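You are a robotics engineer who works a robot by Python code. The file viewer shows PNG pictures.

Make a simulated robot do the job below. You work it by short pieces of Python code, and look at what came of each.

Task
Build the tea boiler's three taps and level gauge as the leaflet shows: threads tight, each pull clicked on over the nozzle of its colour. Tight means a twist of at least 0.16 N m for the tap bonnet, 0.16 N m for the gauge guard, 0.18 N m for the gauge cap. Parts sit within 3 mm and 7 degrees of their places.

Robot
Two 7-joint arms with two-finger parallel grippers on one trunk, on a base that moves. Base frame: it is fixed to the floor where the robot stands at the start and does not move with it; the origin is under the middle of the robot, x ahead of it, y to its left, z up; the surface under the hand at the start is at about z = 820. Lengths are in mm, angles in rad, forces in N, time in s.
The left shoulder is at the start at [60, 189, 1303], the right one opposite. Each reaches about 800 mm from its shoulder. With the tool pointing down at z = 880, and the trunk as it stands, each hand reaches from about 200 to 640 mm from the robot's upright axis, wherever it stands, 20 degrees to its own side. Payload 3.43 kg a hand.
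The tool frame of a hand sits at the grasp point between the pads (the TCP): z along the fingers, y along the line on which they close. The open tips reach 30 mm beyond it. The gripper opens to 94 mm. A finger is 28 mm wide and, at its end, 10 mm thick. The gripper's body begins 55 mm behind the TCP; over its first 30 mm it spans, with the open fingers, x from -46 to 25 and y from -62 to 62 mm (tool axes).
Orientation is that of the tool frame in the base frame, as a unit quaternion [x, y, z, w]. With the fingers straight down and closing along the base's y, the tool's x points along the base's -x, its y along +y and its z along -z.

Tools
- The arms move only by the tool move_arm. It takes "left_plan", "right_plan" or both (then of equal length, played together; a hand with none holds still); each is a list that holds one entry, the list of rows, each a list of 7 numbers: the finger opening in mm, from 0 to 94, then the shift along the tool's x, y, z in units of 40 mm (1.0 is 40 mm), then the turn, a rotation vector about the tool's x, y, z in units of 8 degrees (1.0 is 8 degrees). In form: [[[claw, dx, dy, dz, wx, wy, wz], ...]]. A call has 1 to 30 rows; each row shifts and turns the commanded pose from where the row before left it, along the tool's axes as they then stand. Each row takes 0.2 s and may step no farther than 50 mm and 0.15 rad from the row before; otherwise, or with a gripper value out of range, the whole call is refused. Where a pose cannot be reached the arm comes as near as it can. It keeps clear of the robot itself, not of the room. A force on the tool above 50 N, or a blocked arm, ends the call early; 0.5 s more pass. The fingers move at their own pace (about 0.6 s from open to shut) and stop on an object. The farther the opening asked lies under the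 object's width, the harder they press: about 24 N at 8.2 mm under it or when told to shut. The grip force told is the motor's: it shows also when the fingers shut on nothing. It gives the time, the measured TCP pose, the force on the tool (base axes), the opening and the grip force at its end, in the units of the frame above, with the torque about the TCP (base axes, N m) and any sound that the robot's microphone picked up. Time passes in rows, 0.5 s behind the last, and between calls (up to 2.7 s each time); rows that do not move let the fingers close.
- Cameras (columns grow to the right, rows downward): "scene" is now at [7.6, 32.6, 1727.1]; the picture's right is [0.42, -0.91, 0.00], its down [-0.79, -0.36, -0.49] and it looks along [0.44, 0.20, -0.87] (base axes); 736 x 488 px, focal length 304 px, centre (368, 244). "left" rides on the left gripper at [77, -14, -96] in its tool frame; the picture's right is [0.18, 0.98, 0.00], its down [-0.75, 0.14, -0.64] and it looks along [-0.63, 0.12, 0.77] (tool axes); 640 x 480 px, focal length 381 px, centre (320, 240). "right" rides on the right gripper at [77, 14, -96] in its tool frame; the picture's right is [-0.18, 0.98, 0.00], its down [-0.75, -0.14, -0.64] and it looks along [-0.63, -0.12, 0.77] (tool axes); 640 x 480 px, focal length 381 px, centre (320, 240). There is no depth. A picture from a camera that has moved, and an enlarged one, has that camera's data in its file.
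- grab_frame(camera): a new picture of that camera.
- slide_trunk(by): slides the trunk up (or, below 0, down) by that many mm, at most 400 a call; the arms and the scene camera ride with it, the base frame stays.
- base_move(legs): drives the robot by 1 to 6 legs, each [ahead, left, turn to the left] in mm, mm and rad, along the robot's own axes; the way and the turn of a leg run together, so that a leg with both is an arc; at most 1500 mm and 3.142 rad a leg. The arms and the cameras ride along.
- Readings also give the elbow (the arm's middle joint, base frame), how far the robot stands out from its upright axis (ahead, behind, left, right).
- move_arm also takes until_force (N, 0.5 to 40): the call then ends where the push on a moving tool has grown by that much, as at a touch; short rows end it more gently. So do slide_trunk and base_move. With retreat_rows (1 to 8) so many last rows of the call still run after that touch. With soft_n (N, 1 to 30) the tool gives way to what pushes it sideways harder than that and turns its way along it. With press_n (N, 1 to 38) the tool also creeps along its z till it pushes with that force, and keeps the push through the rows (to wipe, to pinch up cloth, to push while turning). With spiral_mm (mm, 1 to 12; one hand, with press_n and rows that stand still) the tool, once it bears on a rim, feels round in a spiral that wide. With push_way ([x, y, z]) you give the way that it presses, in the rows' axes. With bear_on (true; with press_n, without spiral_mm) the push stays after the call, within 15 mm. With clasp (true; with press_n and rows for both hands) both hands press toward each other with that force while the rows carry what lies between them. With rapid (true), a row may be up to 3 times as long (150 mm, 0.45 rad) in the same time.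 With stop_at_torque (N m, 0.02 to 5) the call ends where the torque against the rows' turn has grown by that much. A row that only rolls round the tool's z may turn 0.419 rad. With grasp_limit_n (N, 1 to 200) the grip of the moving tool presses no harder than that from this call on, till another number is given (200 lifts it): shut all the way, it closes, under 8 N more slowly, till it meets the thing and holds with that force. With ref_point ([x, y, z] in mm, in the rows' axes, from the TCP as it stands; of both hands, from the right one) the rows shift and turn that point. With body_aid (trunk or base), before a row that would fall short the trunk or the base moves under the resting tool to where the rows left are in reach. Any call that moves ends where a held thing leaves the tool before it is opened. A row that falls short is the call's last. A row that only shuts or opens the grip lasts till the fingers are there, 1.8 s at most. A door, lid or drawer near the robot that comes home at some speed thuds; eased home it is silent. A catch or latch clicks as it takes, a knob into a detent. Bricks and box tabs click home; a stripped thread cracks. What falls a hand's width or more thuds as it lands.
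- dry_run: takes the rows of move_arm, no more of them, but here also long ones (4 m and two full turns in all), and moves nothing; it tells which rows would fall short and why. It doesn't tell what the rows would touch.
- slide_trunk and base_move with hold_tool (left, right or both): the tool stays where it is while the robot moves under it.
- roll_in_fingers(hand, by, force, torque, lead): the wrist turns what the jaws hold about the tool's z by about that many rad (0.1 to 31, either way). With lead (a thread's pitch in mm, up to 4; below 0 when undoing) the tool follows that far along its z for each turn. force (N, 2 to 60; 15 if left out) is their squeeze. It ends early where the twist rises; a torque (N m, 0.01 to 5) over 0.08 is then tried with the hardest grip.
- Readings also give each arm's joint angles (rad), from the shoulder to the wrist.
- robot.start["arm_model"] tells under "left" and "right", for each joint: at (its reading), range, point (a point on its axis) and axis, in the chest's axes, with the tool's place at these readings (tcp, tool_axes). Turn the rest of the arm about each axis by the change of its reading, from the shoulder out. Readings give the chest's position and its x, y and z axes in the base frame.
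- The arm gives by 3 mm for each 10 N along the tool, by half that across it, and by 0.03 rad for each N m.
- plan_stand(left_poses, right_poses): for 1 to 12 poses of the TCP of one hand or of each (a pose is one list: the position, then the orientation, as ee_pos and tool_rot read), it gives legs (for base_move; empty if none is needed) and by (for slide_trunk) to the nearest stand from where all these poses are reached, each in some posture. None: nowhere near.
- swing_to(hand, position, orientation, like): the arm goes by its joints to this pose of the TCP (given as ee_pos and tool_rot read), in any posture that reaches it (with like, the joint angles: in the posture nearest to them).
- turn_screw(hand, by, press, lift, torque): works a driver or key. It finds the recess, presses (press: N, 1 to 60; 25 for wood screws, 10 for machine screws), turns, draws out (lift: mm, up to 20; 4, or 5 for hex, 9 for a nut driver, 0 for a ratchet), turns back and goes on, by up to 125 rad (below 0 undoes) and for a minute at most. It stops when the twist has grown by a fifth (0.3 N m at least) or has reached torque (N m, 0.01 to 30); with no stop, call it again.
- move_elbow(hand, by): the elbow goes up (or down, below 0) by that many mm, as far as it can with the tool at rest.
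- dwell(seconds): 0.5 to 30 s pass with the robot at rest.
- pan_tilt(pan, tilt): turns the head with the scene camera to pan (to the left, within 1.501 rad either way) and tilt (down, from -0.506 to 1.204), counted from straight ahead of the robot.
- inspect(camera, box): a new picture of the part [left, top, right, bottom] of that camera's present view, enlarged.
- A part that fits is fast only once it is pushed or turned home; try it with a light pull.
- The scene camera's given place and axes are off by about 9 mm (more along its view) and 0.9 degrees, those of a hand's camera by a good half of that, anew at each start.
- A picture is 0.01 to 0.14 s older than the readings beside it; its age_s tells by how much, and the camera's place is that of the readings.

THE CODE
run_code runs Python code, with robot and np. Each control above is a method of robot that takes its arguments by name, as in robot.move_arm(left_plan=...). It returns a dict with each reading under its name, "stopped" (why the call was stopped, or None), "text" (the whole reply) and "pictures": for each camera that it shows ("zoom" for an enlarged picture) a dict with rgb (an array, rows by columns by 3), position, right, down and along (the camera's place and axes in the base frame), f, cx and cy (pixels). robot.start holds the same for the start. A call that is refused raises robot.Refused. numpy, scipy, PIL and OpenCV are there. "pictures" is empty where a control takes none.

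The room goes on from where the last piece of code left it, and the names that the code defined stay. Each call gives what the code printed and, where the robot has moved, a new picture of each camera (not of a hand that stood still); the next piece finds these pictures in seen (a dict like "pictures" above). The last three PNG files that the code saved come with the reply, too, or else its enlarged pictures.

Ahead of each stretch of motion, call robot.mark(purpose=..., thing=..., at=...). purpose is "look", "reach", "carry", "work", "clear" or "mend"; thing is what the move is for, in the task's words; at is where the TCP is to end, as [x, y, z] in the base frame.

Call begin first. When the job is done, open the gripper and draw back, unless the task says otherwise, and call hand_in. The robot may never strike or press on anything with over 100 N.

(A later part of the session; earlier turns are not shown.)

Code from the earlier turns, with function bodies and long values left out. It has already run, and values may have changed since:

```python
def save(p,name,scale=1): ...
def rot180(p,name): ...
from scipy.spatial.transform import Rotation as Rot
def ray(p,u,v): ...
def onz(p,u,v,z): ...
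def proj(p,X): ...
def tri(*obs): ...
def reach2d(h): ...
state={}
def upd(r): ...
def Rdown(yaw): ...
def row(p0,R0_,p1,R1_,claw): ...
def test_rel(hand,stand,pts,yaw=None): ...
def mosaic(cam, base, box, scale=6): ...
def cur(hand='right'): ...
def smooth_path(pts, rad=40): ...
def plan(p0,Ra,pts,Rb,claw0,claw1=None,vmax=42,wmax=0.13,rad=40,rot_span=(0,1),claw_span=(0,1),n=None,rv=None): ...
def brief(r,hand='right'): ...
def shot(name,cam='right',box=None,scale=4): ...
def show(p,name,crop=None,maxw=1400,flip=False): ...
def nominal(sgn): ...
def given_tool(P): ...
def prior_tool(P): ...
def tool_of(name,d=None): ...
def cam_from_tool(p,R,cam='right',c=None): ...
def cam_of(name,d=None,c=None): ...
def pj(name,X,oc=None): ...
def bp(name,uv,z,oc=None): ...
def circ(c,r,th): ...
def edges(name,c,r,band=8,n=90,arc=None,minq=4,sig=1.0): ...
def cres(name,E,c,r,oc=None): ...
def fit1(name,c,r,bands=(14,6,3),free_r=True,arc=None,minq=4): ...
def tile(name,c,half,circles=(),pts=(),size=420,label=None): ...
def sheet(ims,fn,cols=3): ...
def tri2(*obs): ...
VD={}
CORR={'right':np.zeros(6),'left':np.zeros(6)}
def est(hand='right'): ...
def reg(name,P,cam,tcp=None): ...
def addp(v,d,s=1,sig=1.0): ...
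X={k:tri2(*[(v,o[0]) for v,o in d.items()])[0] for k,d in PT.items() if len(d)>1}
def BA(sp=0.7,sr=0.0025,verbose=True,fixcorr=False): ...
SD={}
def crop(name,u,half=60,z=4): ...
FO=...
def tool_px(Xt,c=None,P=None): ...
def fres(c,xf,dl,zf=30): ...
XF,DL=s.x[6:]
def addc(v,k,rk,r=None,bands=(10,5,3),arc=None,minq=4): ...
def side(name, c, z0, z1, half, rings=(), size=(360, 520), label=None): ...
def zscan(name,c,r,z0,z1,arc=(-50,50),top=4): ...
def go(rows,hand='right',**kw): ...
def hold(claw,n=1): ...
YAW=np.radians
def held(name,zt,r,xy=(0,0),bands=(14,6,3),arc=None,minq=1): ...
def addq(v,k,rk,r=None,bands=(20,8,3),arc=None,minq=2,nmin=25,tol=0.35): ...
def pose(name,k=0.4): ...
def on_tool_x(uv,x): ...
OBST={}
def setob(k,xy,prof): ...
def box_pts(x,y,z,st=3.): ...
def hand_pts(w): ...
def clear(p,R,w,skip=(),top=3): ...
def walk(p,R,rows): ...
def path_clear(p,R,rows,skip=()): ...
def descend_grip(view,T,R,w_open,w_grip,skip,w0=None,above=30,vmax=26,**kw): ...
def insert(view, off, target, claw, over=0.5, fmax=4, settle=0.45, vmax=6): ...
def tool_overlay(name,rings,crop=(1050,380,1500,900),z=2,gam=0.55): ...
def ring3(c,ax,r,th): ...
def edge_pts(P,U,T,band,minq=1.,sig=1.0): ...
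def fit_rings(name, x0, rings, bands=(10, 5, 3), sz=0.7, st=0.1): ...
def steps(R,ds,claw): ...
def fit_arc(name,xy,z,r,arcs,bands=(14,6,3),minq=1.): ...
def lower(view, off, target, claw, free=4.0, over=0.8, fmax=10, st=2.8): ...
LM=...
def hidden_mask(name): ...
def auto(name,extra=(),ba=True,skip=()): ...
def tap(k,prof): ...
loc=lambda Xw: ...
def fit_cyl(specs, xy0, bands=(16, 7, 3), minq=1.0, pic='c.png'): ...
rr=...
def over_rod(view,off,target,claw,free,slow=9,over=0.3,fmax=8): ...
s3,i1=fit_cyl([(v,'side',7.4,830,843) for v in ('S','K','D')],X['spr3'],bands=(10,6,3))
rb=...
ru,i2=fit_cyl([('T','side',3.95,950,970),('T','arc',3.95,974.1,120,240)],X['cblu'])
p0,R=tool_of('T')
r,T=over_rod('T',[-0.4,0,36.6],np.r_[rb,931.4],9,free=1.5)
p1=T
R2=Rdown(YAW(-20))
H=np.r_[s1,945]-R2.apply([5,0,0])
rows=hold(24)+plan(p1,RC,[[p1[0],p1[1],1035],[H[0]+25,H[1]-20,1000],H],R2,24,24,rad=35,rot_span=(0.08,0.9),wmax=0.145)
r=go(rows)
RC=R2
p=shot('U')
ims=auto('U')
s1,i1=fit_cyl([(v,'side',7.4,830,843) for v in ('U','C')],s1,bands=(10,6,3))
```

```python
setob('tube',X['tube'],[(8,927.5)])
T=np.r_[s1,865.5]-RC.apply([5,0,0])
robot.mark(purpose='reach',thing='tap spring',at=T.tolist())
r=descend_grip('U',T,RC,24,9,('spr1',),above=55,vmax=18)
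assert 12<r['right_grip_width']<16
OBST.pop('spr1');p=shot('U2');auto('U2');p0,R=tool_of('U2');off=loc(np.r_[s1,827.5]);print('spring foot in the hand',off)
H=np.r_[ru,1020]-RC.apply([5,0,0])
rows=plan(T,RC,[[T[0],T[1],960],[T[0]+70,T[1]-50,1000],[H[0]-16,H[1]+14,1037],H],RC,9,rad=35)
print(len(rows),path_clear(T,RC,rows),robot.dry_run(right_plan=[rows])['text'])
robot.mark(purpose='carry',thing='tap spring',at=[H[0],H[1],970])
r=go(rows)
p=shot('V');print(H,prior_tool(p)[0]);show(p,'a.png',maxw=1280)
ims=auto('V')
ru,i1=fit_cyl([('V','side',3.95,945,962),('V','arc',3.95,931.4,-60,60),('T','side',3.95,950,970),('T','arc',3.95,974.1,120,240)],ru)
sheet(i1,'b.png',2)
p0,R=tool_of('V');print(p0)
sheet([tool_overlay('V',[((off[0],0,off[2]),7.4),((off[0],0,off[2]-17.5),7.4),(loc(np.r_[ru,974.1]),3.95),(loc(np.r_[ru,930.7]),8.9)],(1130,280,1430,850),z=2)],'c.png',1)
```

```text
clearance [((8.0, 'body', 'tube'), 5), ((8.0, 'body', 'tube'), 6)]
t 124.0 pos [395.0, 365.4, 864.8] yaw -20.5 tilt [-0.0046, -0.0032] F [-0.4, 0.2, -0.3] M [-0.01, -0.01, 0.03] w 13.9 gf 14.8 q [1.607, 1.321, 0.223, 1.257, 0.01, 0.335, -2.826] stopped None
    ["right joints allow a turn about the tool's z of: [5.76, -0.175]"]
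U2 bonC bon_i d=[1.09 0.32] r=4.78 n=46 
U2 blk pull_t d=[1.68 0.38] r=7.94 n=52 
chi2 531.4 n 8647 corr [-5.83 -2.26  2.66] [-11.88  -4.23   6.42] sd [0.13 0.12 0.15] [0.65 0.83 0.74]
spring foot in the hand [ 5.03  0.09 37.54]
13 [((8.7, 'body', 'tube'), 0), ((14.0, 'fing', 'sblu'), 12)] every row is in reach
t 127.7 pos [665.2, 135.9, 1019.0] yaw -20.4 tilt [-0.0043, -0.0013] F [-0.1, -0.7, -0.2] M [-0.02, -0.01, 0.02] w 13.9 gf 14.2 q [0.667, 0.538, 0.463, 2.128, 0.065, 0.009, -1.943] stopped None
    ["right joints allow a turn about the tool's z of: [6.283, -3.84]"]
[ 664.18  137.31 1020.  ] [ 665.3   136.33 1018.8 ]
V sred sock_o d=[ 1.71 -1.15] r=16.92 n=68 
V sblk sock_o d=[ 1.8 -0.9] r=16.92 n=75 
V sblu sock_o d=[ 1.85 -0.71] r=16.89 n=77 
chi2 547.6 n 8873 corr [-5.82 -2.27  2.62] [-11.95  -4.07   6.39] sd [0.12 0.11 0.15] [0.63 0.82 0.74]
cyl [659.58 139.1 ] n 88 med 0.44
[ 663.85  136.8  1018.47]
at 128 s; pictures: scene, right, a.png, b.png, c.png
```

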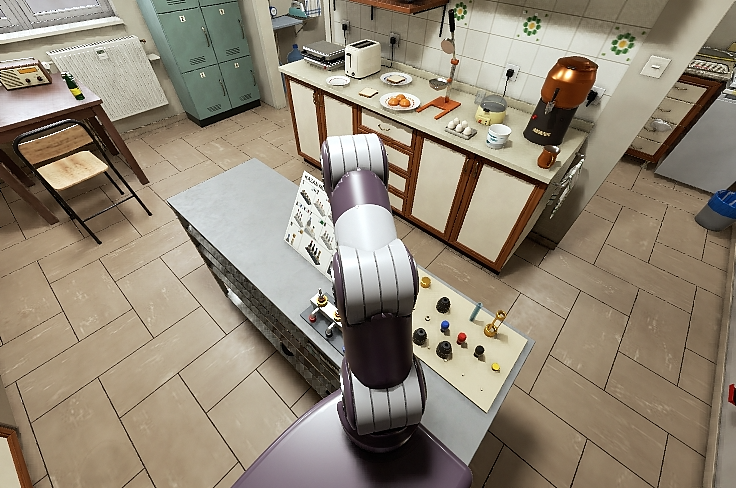

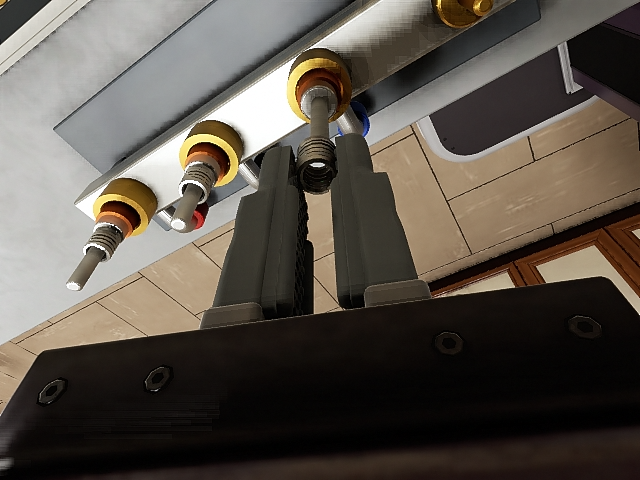

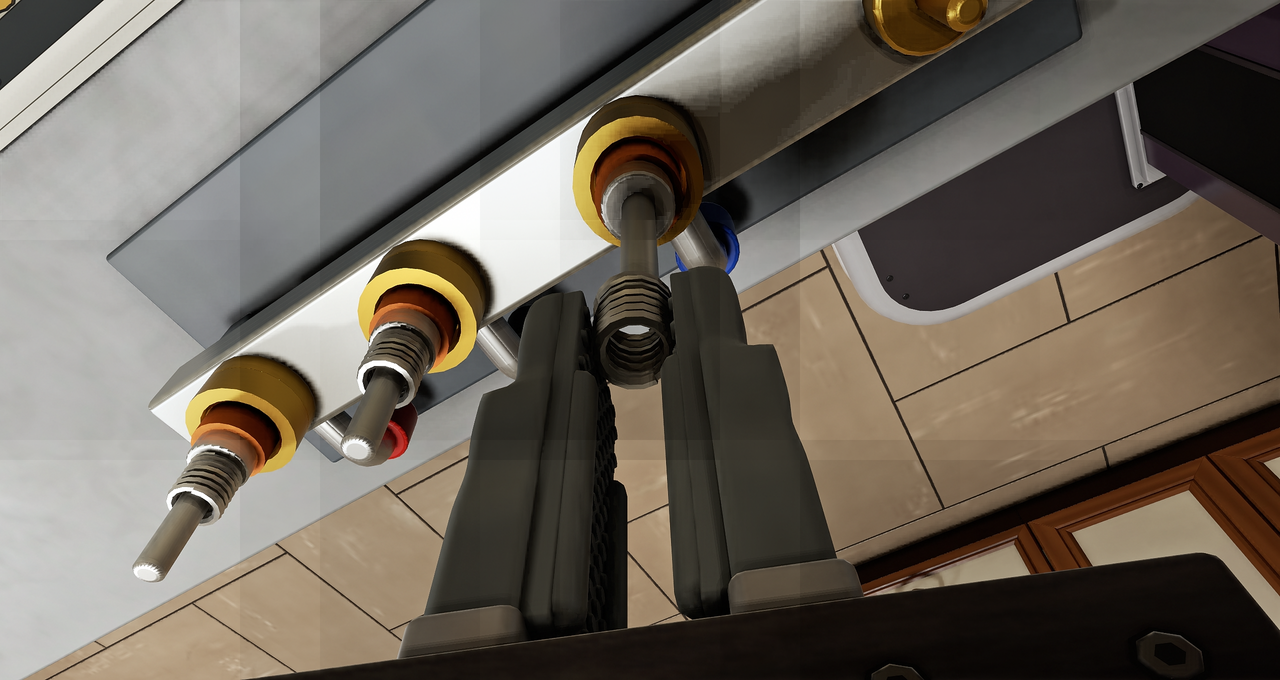

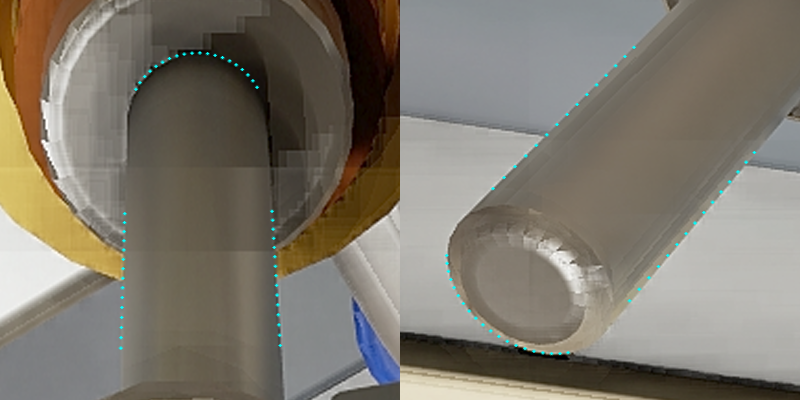

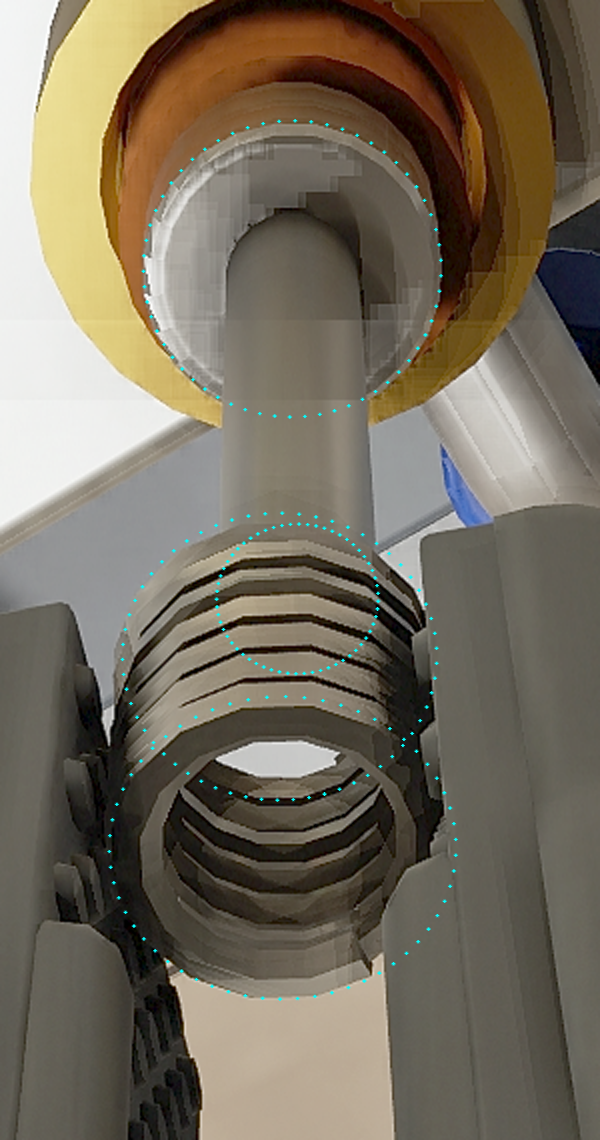

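```python
robot.mark(purpose='carry',thing='tap spring',at=[664,137.4,969])
r,T=over_rod('V',[4.8,0,37.5],np.r_[ru,931.4],9,free=1.5)
assert r['right_ee_pos'][2]-T[2]<2.8
for k in ('sred','sblk','sblu'): tap(k,[(9,932),(7.5,950),(4,976)])
p1=T;R2=Rdown(YAW(-8));H=np.r_[X['bonB'][:2],925]
rows=hold(24)+plan(p1,RC,[[p1[0],p1[1],1035],[H[0]+16,H[1]-16,985],H],R2,24,58,rad=35,rot_span=(0.2,0.95),claw_span=(0.25,0.9))
print(len(rows),path_clear(p1,RC,rows),robot.dry_run(right_plan=[rows])['text'])
robot.mark(purpose='reach',thing='tap bonnet',at=H.tolist())
r=go(rows);RC=R2
p=shot('W');print(H,prior_tool(p)[0]);show(p,'a.png',maxw=1280)
ims=auto('W');sheet(ims,'b.png',5);print(X['bonB'],tool_of('W')[0])
sheet([side(v,X['bonB'],805,900,28,[(827.5,22),(839.5,22),(859.3,22),(879.7,13)]) for v in ('W','J','E','T')],'c.png',4)
```

```text
t 130.9 pos [665.7, 138.5, 969.4] yaw -20.4 tilt [-0.0063, -0.0009] F [1.0, -0.1, 1.7] M [0.04, -0.05, -0.03] w 13.9 gf 14.1 q [0.667, 0.693, 0.517, 2.026, 0.009, -0.099, -1.885] stopped None
    ["right joints allow a turn about the tool's z of: [6.283, -1.047]"]
shift [  0.43   0.72 -49.89] aim [664.28 137.52 968.58] short by 0.8
10 [((4.4, 'fing', 'sblu'), 0), ((4.4, 'fing', 'sblu'), 1)] every row is in reach
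t 134.3 pos [521.7, 278.1, 924.1] yaw -8.1 tilt [0.0001, 0.002] F [-0.2, -0.3, -0.5] M [-0.02, 0.0, 0.0] w 58.5 gf 0.1 q [1.337, 0.871, 0.504, 1.766, -0.449, 0.0, -2.311] stopped None
    ["right joints allow a turn about the tool's z of: [6.283, -2.967]"]
[522.24 276.34 925.  ] [522.61 277.62 924.28]
W green green_o d=[0.92 0.31] r=10.43 n=86 
W bonA bon_i d=[0.83 0.61] r=4.82 n=61 
W bonB bon_i d=[0.68 0.52] r=5.04 n=61 DROPPED
chi2 568.1 n 9026 corr [-5.81 -2.21  2.63] [-11.61  -4.2    6.55] sd [0.12 0.11 0.14] [0.62 0.81 0.73]
[522.28 276.33 879.66] [522.15 277.59 923.53]
at 134 s; pictures: scene, right, a.png, b.png, c.png
```

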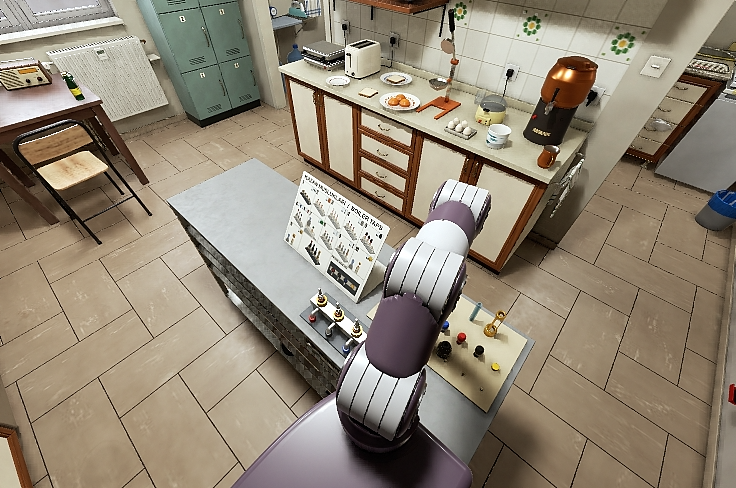

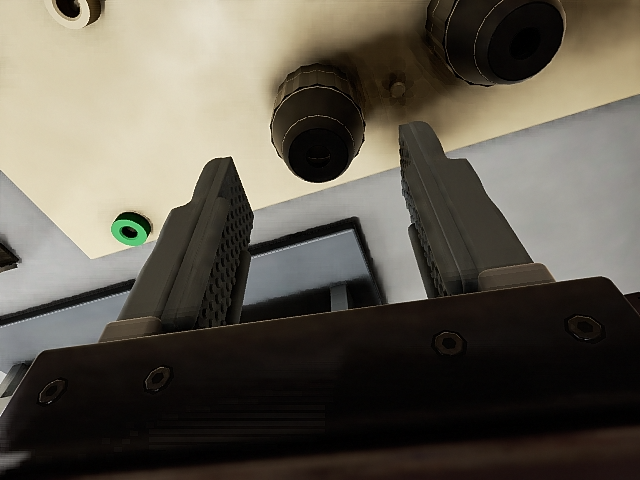

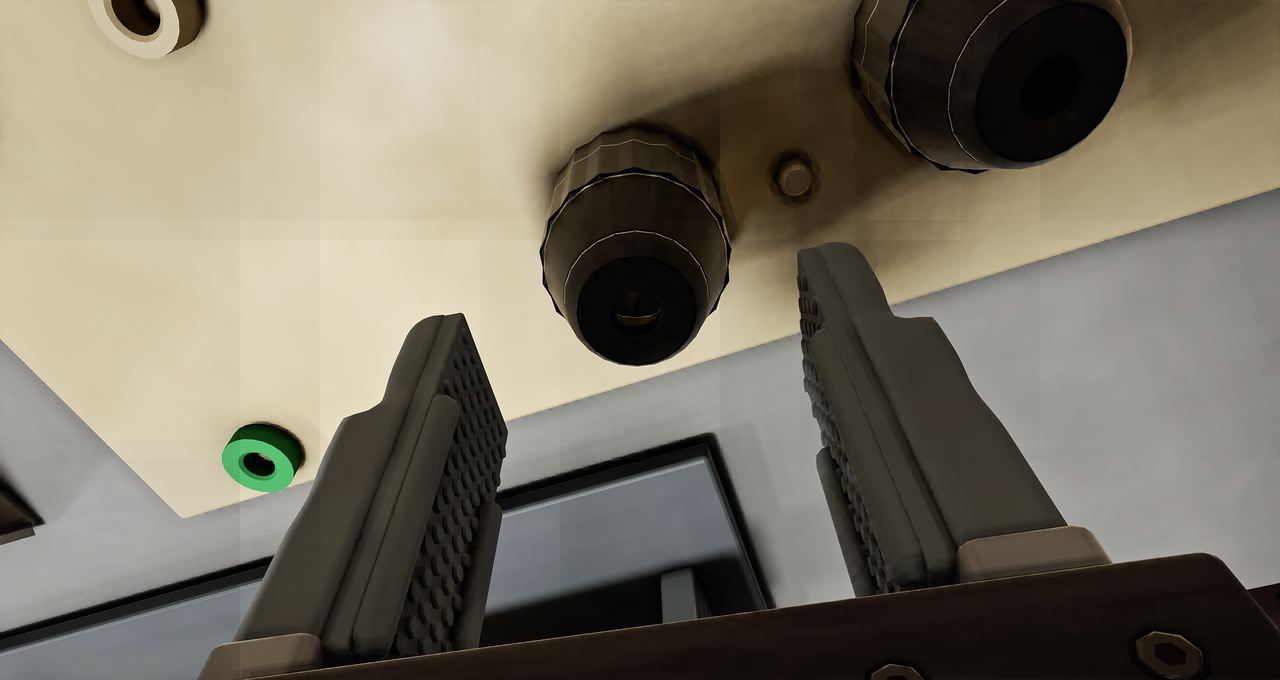

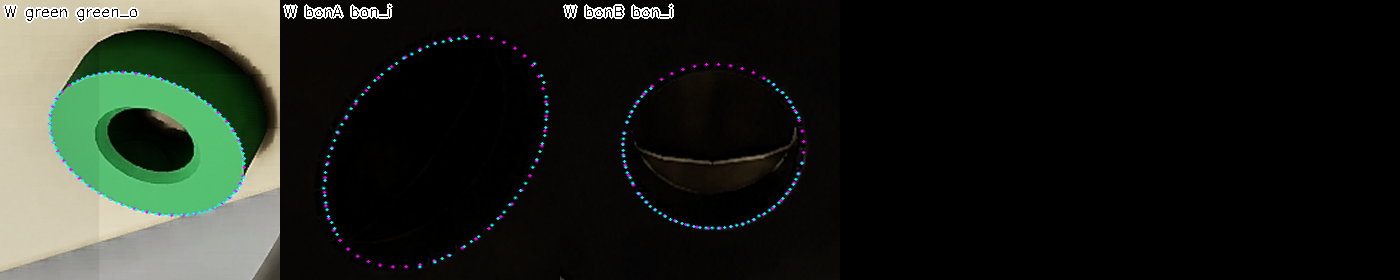

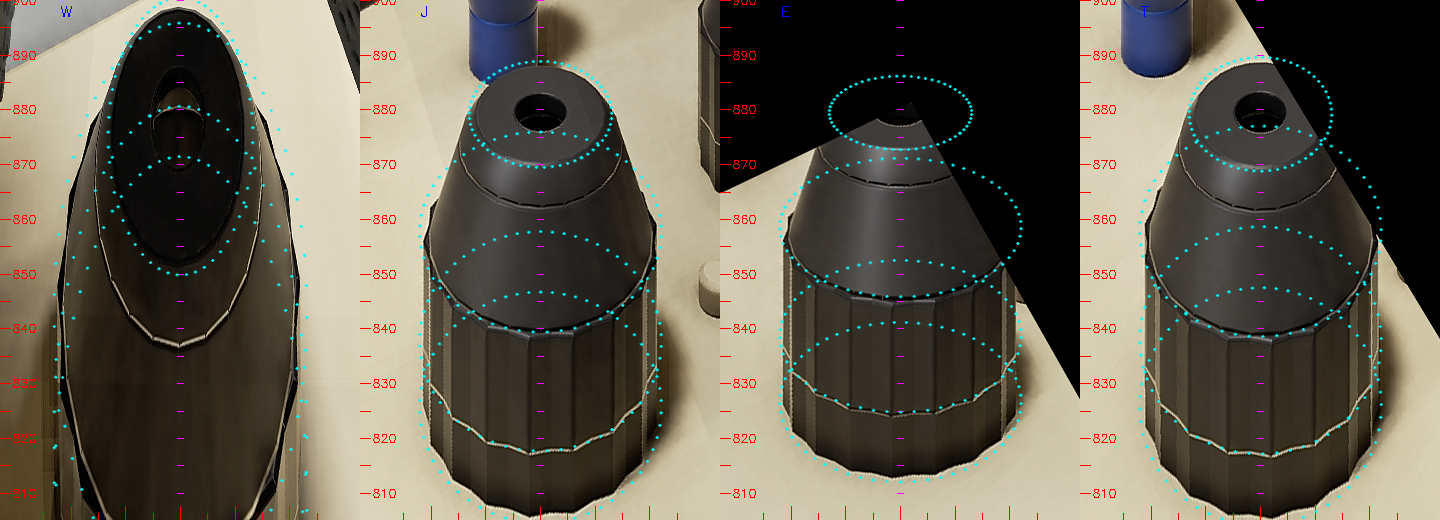

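```python
T=np.r_[X['bonB'][:2],869]
robot.mark(purpose='reach',thing='tap bonnet',at=T.tolist())
r=descend_grip('W',T,RC,55,0,('bonB',),w0=58,above=38,vmax=22)
assert 38<r['right_grip_width']<45
OBST.pop('bonB');LM.pop('bonB');p=shot('W2');auto('W2');p0,R=tool_of('W2');off=loc(X['bonB']);print('bonnet top in the hand',off,p0)
print(zscan('J',X['bonB'],15,868,879,top=3),zscan('E',X['bonB'],15,868,879,top=3),zscan('W',X['bonB'],15,868,879,top=3))
sheet([tool_overlay('W2',[(off,12),(off,4.8),(off+[0,0,6],15)],(950,520,1650,1220),z=1,gam=0.45)],'c.png',1)
```

```text
clearance [((9.5, 'fing', 'bonA'), 3), ((11.7, 'fing', 'bonA'), 2)]
t 136.7 pos [523.1, 275.2, 871.6] yaw -8.1 tilt [0.0001, 0.002] F [-0.8, 0.4, -0.2] M [0.02, 0.0, 0.02] w 41.9 gf 24.4 q [1.332, 0.934, 0.723, 1.485, -0.461, -0.002, -2.292] stopped None
    ["right joints allow a turn about the tool's z of: [6.283, -2.967]"]
W2 green green_o d=[1.49 0.22] r=10.42 n=86 
W2 bonA bon_i d=[1.52 0.3 ] r=4.85 n=34 DROPPED
chi2 573.0 n 9118 corr [-5.79 -2.19  2.61] [-11.57  -4.23   6.7 ] sd [0.12 0.11 0.14] [0.61 0.8  0.73]
bonnet top in the hand [ 1.19  0.92 -8.31] [523.39 275.26 871.39]
[(874.1, 6.1), (874.6, 13.7), (875.0, 8.0)] [(874.0, 4.7), (874.4, 15.1), (874.9, 11.2)] [(874.4, 21.7), (875.1, 13.5), (875.8, 6.9)]
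at 137 s; pictures: scene, right, c.png
```

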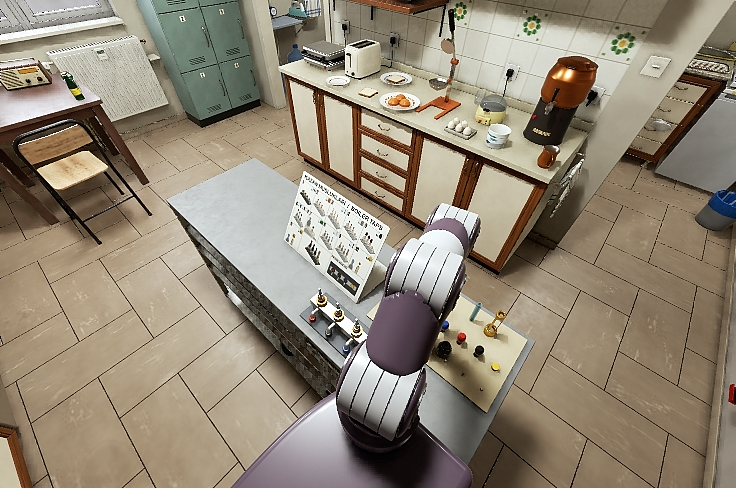

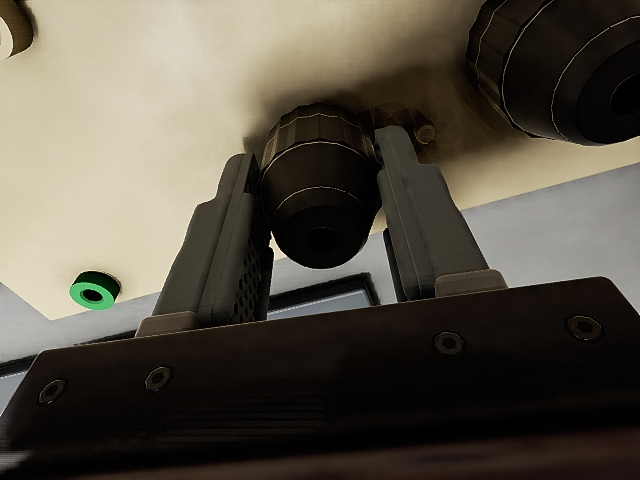

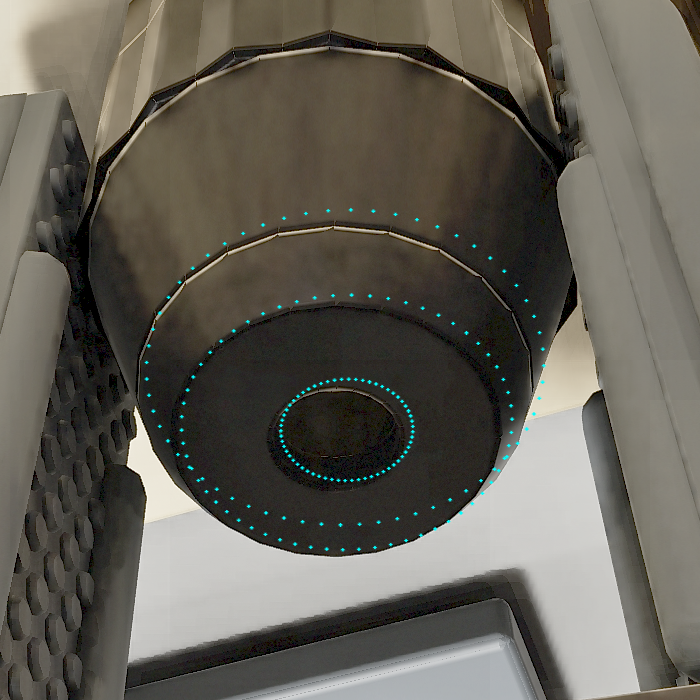

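```python
a=fit_arc('W2',(0.5,0),off[2]+5.26,15,[(-50,55)],bands=(8,5,3));zt=off[2]
rr,i1=fit_cyl([('V','side',3.95,958,970),('V','arc',3.95,974.1,120,240),('T','side',3.95,960,970),('T','arc',3.95,974.1,120,240)],rr)
rb,i2=fit_cyl([('V','side',3.95,960,970),('V','arc',3.95,974.1,120,240)],rb)
print(X['sred'],X['sblk'])
R2=Rdown(YAW(30));H=np.r_[X['sred'][:2],975+zt+52+6]
rows=plan(T+[1,-1,2],RC,[[T[0],T[1],960],[590,130,1030],[H[0]-10,H[1]+16,1045],H],R2,0,rad=45,rot_span=(0.2,0.95))
print(len(rows),path_clear(T,RC,rows),robot.dry_run(right_plan=[rows])['text'])
robot.mark(purpose='carry',thing='tap bonnet',at=[H[0],H[1],955])
r=go(rows);RC=R2
p=shot('Y');print(H,prior_tool(p)[0]);show(p,'a.png',maxw=1280)
ims=auto('Y');sheet(i1+i2,'b.png',3);p0,R=tool_of('Y');a=fit_arc('Y',a[:2],zt+5.26,15,[(-50,55)],bands=(8,5,3));print(p0,R.apply([0,0,1000]),p0+R.apply(a))
```

```text
arc centre [ 0.4  -0.01] n 52 med 0.49
cyl [660.57 -11.4 ] n 93 med 0.28
cyl [659.16  64.96] n 46 med 0.28
[660.48 -10.78 913.37] [660.42  64.04 913.38]
12 [((16.7, 'fing', 'sred'), 11), ((23.5, 'fing', 'sred'), 10)] every row is in reach
t 139.6 pos [660.5, -11.0, 1025.7] yaw 30.1 tilt [-0.0005, 0.0019] F [-0.5, 0.4, -0.4] M [0.0, 0.0, -0.07] w 41.9 gf 24.4 q [0.449, 0.993, -0.175, 1.958, -0.002, 0.367, -2.536] stopped None
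    ["right joints allow a turn about the tool's z of: [5.411, -0.349]"]
[ 660.48  -10.78 1024.69] [ 660.12  -10.24 1025.56]
Y sred sock_o d=[1.93 0.99] r=16.90 n=52 
Y sblk sock_o d=[2.01 1.04] r=16.86 n=57 
Y sblu sock_o d=[2.11 1.12] r=16.87 n=67 
chi2 591.1 n 9300 corr [-5.77 -2.22  2.58] [-11.64  -4.17   6.43] sd [0.12 0.11 0.14] [0.6  0.78 0.72]
arc centre [0.33 0.12] n 52 med 0.88
[ 658.57  -11.07 1025.32] [   -2.42     0.73 -1000.  ] [ 658.24  -11.13 1028.37]
at 140 s; pictures: scene, right, a.png, b.png
```

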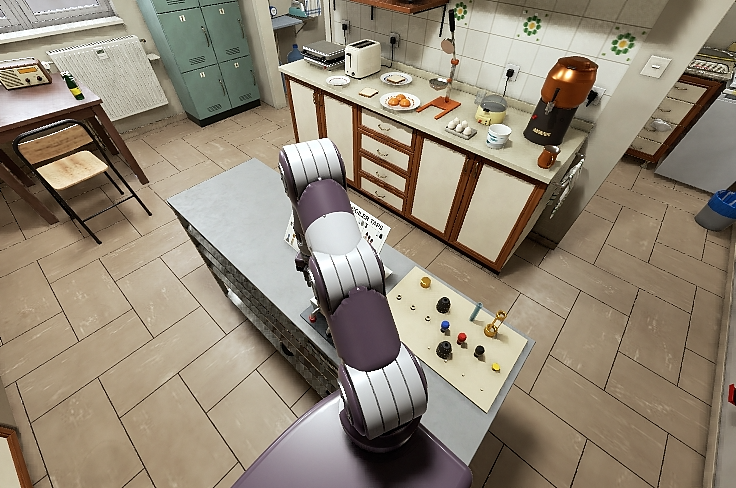

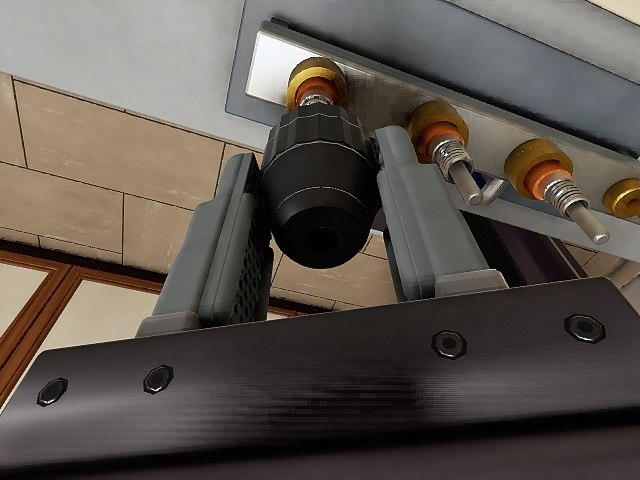

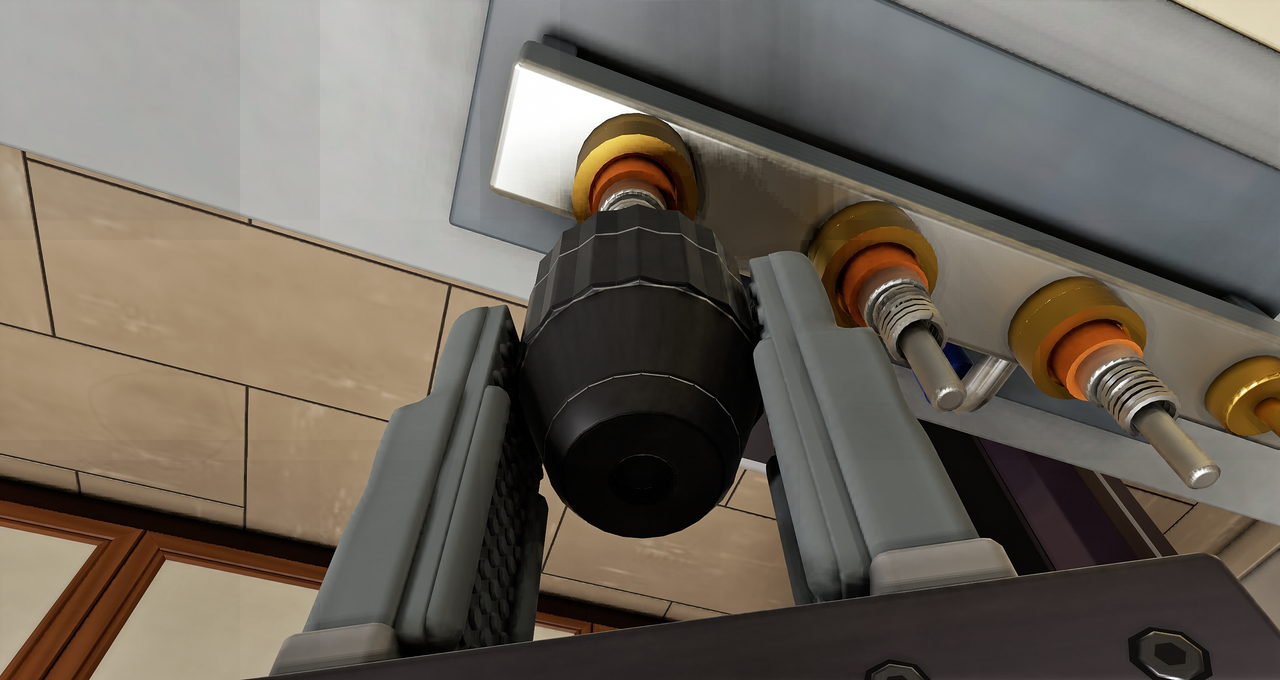

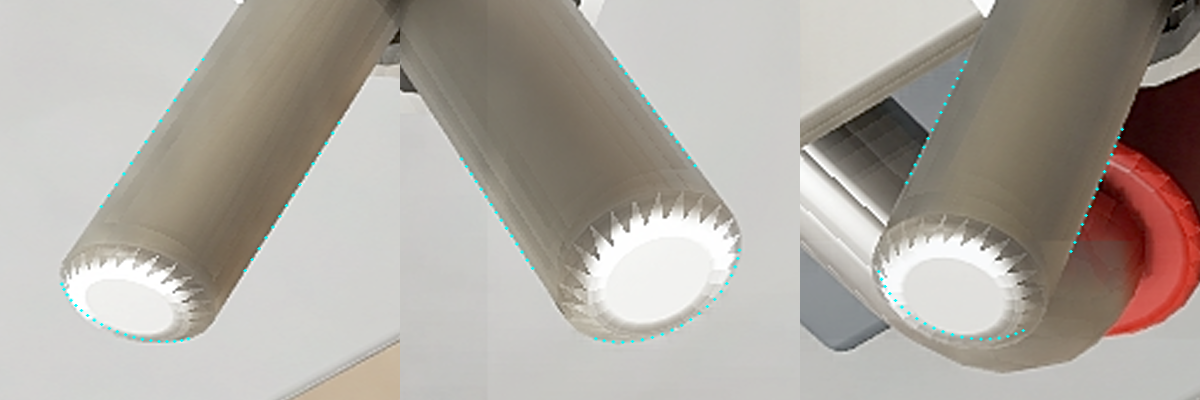

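```python
tgt=(rr+X['sred'][:2])/2;base=np.r_[a[:2],zt+52]
T=np.r_[tgt,934]-R.apply(base)
rows=plan(p0,RC,[[T[0],T[1],p0[2]-14],T],RC,0,vmax=14,rad=6)
r=go(rows)
p=shot('Y2');ims=auto('Y2',skip=('sred',));p0,R=tool_of('Y2');print(p0,R.apply([0,0,1000]),'base',p0+R.apply(base),'target',tgt);show(p,'a.png',maxw=1280)
```

```text
t 141.6 pos [663.4, -11.4, 977.4] yaw 30.1 tilt [-0.0005, 0.0019] F [0.7, 0.1, 0.5] M [0.0, -0.01, 0.02] w 41.9 gf 23.9 q [0.443, 1.105, -0.134, 1.89, -0.002, 0.281, -2.529] stopped None
    ["right joints allow a turn about the tool's z of: [5.411, -0.524]"]
Y2 sblk sock_o d=[1.74 0.62] r=16.91 n=49 
Y2 sblu sock_o d=[1.7  0.79] r=16.90 n=69 
chi2 605.1 n 9424 corr [-5.75 -2.24  2.55] [-11.68  -4.14   6.27] sd [0.12 0.11 0.14] [0.58 0.76 0.71]
[661.89 -11.1  977.26] [  -3.72    2.42 -999.99] base [661.38 -11.06 933.57] target [660.59 -11.03]
at 142 s; pictures: scene, right, a.png
```

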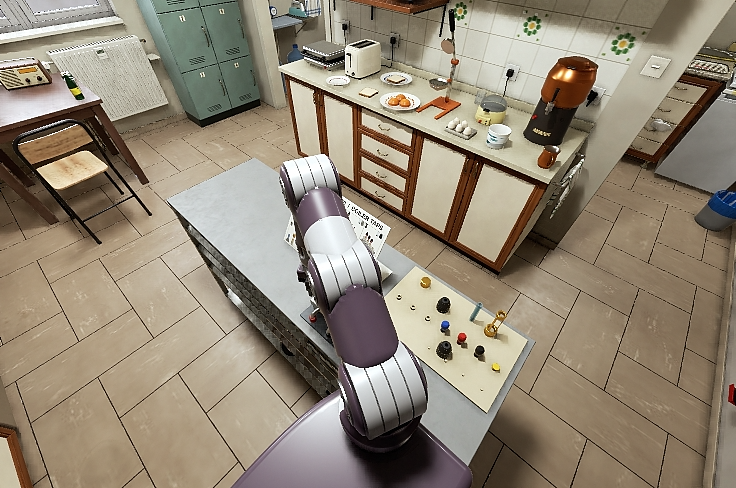

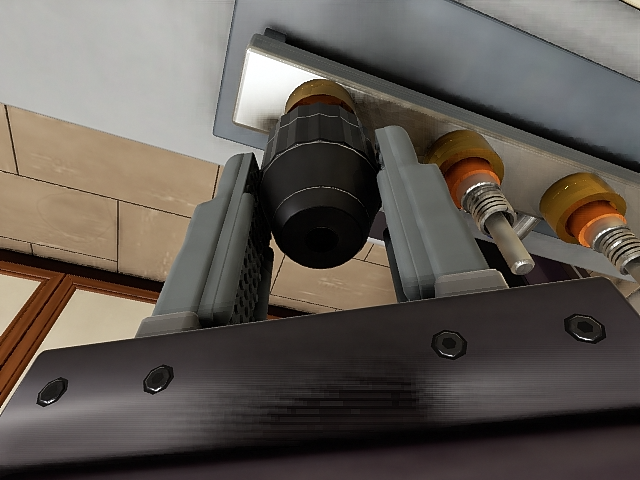

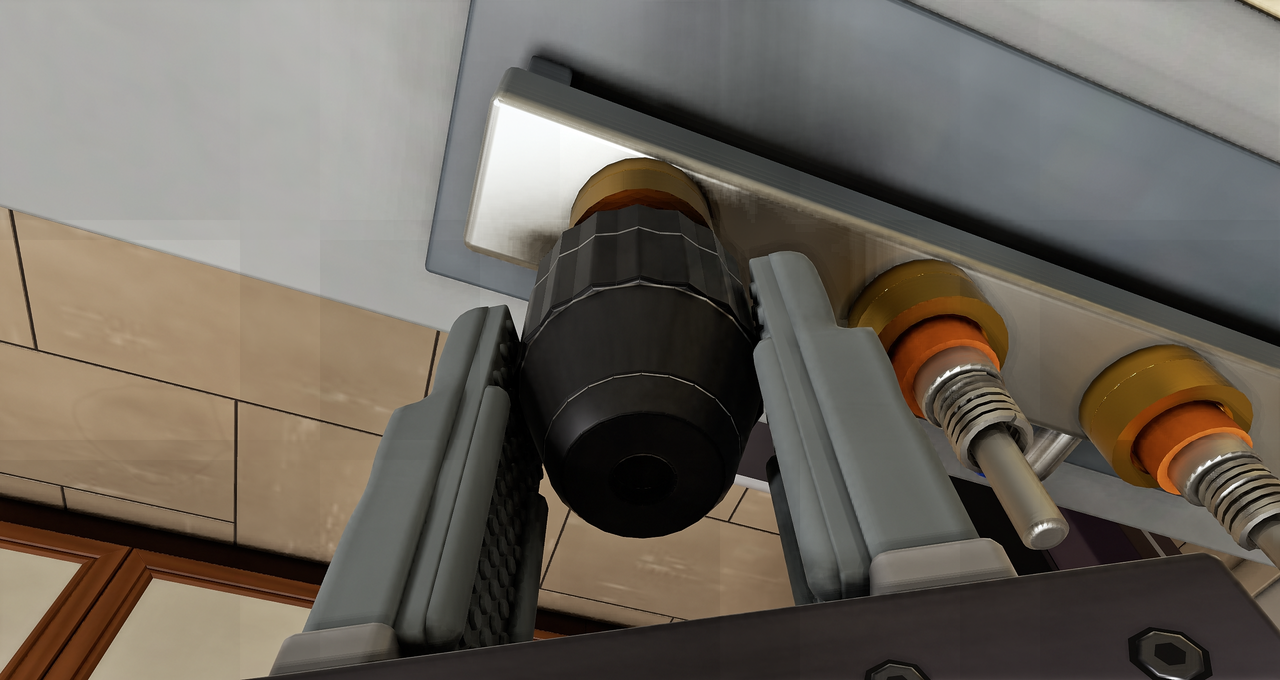

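```python
robot.mark(purpose='carry',thing='tap bonnet',at=[661,-11,955])
r=go(steps(RC,[[-0.7,0,-2]]+[[0,0,-2.5]]*11,0),until_force=6)
p=shot('Y3');ims=auto('Y3',skip=('sred',));p0,R=tool_of('Y3');print(p0,R.apply([0,0,1000]),'base',p0+R.apply(base),'target',tgt);show(p,'a.png',maxw=1280)
a2=fit_arc('Y3',a[:2],zt+5.26,15,[(-50,55)],bands=(8,5,3))
```

```text
t 144.4 pos [663.1, -9.8, 954.7] yaw 30.1 tilt [0.0014, 0.0025] F [0.8, 0.0, -0.5] M [0.04, -0.02, 0.04] w 41.9 gf 23.8 q [0.445, 1.166, -0.115, 1.845, 0.0, 0.248, -2.534] stopped stopped in row 12 (right hand): the force on the tool changed by as much as was asked; the commanded pose now lies on the row's line, as far along as the tool got
    ["right joints allow a turn about the tool's z of: [5.585, -0.524]", "stopped in row 12 (right hand): the force on the tool changed by as much as was asked; the commanded pose now lies on the row's line, as far along as the tool got"]
Y3 sblk sock_o d=[2.04 1.7 ] r=16.90 n=44 
Y3 sblu sock_o d=[2.02 2.04] r=16.93 n=46 
chi2 621.2 n 9520 corr [-5.72 -2.25  2.52] [-11.66  -4.16   6.07] sd [0.12 0.11 0.14] [0.58 0.75 0.71]
[661.27 -10.16 953.21] [   -0.64     1.61 -1000.  ] base [660.9  -10.15 909.52] target [660.59 -11.03]
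arc centre [0.35 0.13] n 52 med 0.92
at 144 s; pictures: scene, right, a.png
```

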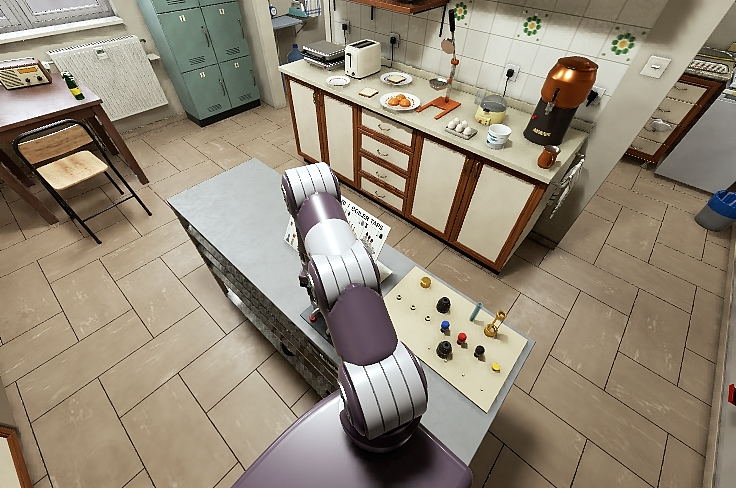

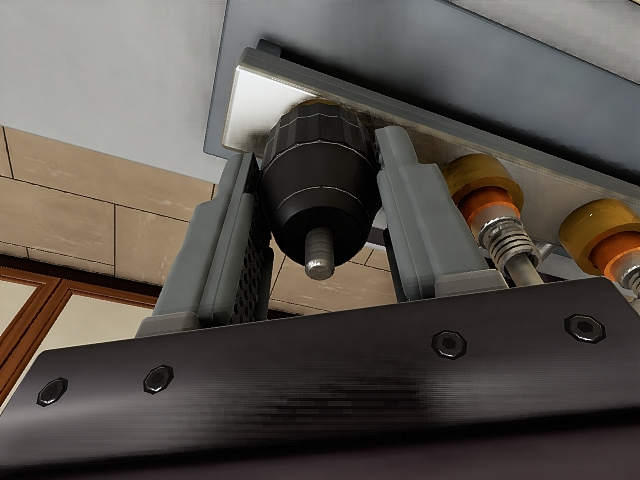

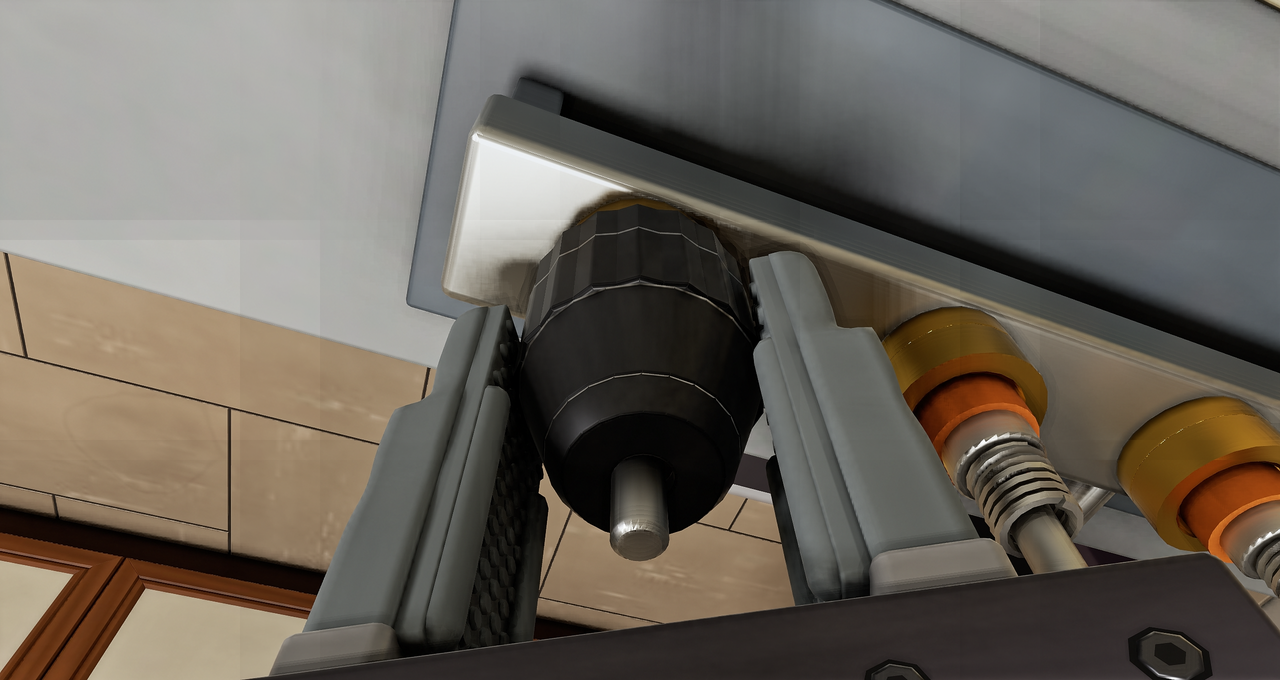

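```python
def turn(total,per,claw=0,**kw):
    global RC
    n=int(np.ceil(abs(total)/per));rows=[[float(claw),0,0,0,0,0,total/n/np.radians(8)] for _ in range(n)]
    y0=yaw_now();r=go(rows,**kw)
    if r['stopped'] is None: RC=RC*Rot.from_rotvec([0,0,total])
    else: RC=Rdown(yaw_now())
    return r
def yaw_now():
    x=Rot.from_quat(state['right_tool_rot']).apply([-1,0,0]);return float(np.arctan2(x[1],x[0]))
robot.mark(purpose='work',thing='tap bonnet',at=[661,-11,950])
r=turn(3.3,0.28,press_n=5,stop_at_torque=0.12)
p=shot('Y4');ims=auto('Y4',skip=('sred',));p0,R=tool_of('Y4');print(p0,R.apply([0,0,1000]),'base',p0+R.apply(base));show(p,'a.png',maxw=1280)
a2=fit_arc('Y4',a[:2],zt+5.26,15,[(-50,55)],bands=(8,5,3))
```

```text
t 147.3 pos [659.7, -11.7, 951.6] yaw -159.3 tilt [-0.0039, -0.0007] F [-4.3, -1.6, 3.7] M [0.08, -0.05, 0.01] w 41.9 gf 23.5 q [0.447, 1.112, -0.003, 1.778, -0.014, 0.25, 0.782] stopped None
    ["right joints allow a turn about the tool's z of: [2.269, -3.84]"]
Y4 green green_o d=[-0.17 -0.32] r=10.38 n=39 
Y4 sblk sock_o d=[-0.42 -0.79] r=16.81 n=71 
chi2 631.4 n 9636 corr [-5.71 -2.25  2.51] [-11.68  -4.22   6.09] sd [0.12 0.11 0.14] [0.57 0.74 0.7 ]
[660.35 -10.82 952.12] [  -3.67   -1.36 -999.99] base [660.54 -10.88 908.43]
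arc centre [ 0.32 -0.15] n 52 med 0.50
at 147 s; pictures: scene, right, a.png
```

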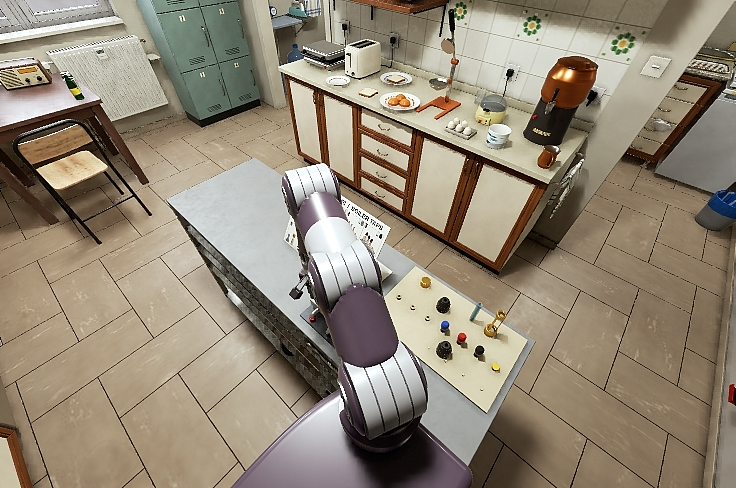

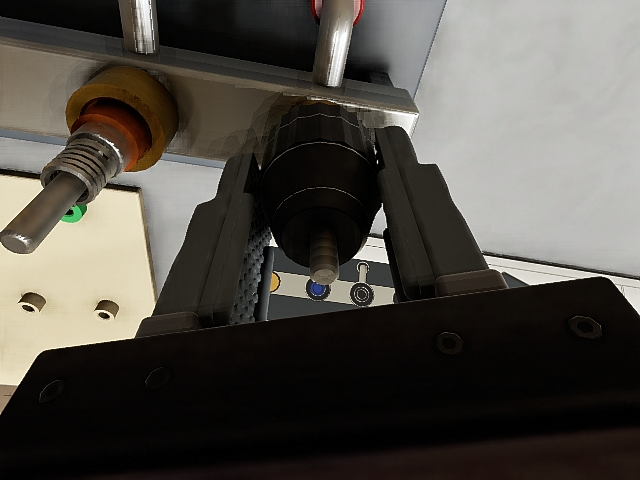

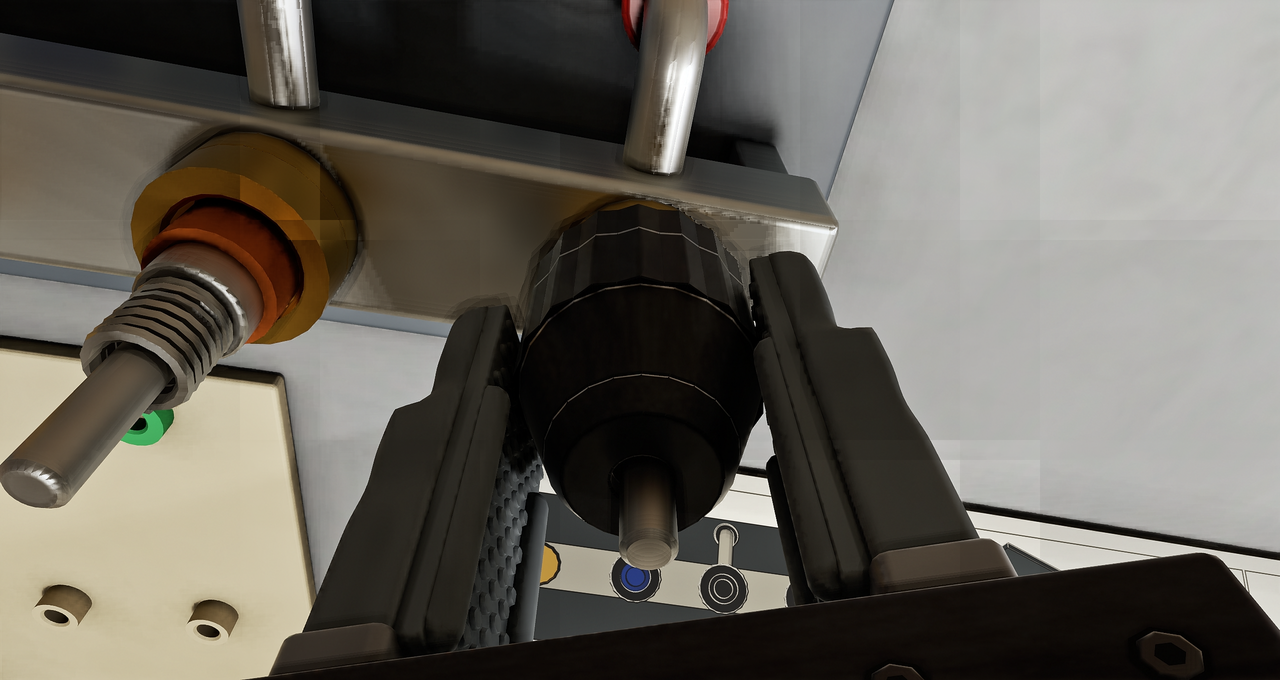

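```python
def fres2(c):
    # the fingers' middle may lie a little beside the wrist's axis: eliminate that shift
    r0=fres(c,XF,DL);J=[]
    for e in (np.array([1.,0,0]),np.array([0,1.,0])):
        J.append(np.concatenate([tool_px(np.array([sx*XF,sy*(w/2+DL),30])+e,c)-uv for (sx,sy),w,uv in FO])-r0)
    J=np.array(J).T/1.2;A=np.vstack([J,np.diag([1/2.,1/0.5])]);b=np.r_[r0/1.2,0,0];s=-np.linalg.lstsq(A,b,rcond=None)[0]
    global FSHIFT;FSHIFT=s
    return A@s+b
FING=[fres2];BA();fres2(CORR['right']);print('finger middle in the tool frame',FSHIFT)
for k in ('sred','sblk','sblu','spig','green','bonA','bonC'): print(k,X[k])
for v in ('Y','Y2','Y3','Y4','V','T','U','W','N','P'): print(v,VD[v][:3],VD[v][3:]*1000)
a2=fit_arc('Y4',a[:2]+FSHIFT,zt+5.26,15,[(-50,55)],bands=(8,5,3));p0,R=tool_of('Y4');print(p0,p0+R.apply(np.r_[a2[:2],zt+52]))
```

```text
chi2 585.6 n 9638 corr [-4.68 -2.13  2.8 ] [-11.71  -4.46   5.87] sd [0.19 0.18 0.15] [0.57 0.74 0.7 ]
finger middle in the tool frame [1.21 0.16]
sred [661.25 -10.66 912.98]
sblk [661.14  64.27 912.98]
sblu [661.02 139.2  912.98]
spig [660.55 219.07 928.53]
green [554.72 143.42 835.07]
bonA [506.36 355.62 879.31]
bonC [377.21 271.23 879.32]
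Y [-0.19 -0.48 -0.12] [-0.07  0.07  1.26]
Y2 [-0.08 -0.02 -0.34] [-0.34  0.51 -0.48]
Y3 [-0.53 -1.02 -0.47] [-0.85 -0.22 -0.95]
Y4 [0.46 0.35 0.3 ] [-1.01  0.31  2.86]
V [ 0.02  0.37 -0.24] [1.69 0.64 1.26]
T [-0.23 -0.11  0.46] [0.59 2.07 0.13]
U [ 0.48 -0.56  0.32] [ 1.24 -0.77  1.56]
W [ 0.83  0.12 -0.66] [-3.35 -0.04 -1.77]
N [ 0.22 -0.17  0.44] [0.83 1.26 0.38]
P [0.15 0.38 0.02] [-0.41  0.28 -0.53]
arc centre [1.48 0.02] n 52 med 0.49
[660.05 -11.12 952.09] [661.27 -10.67 908.39]
at 147 s; pictures: none, as the robot has not moved
```

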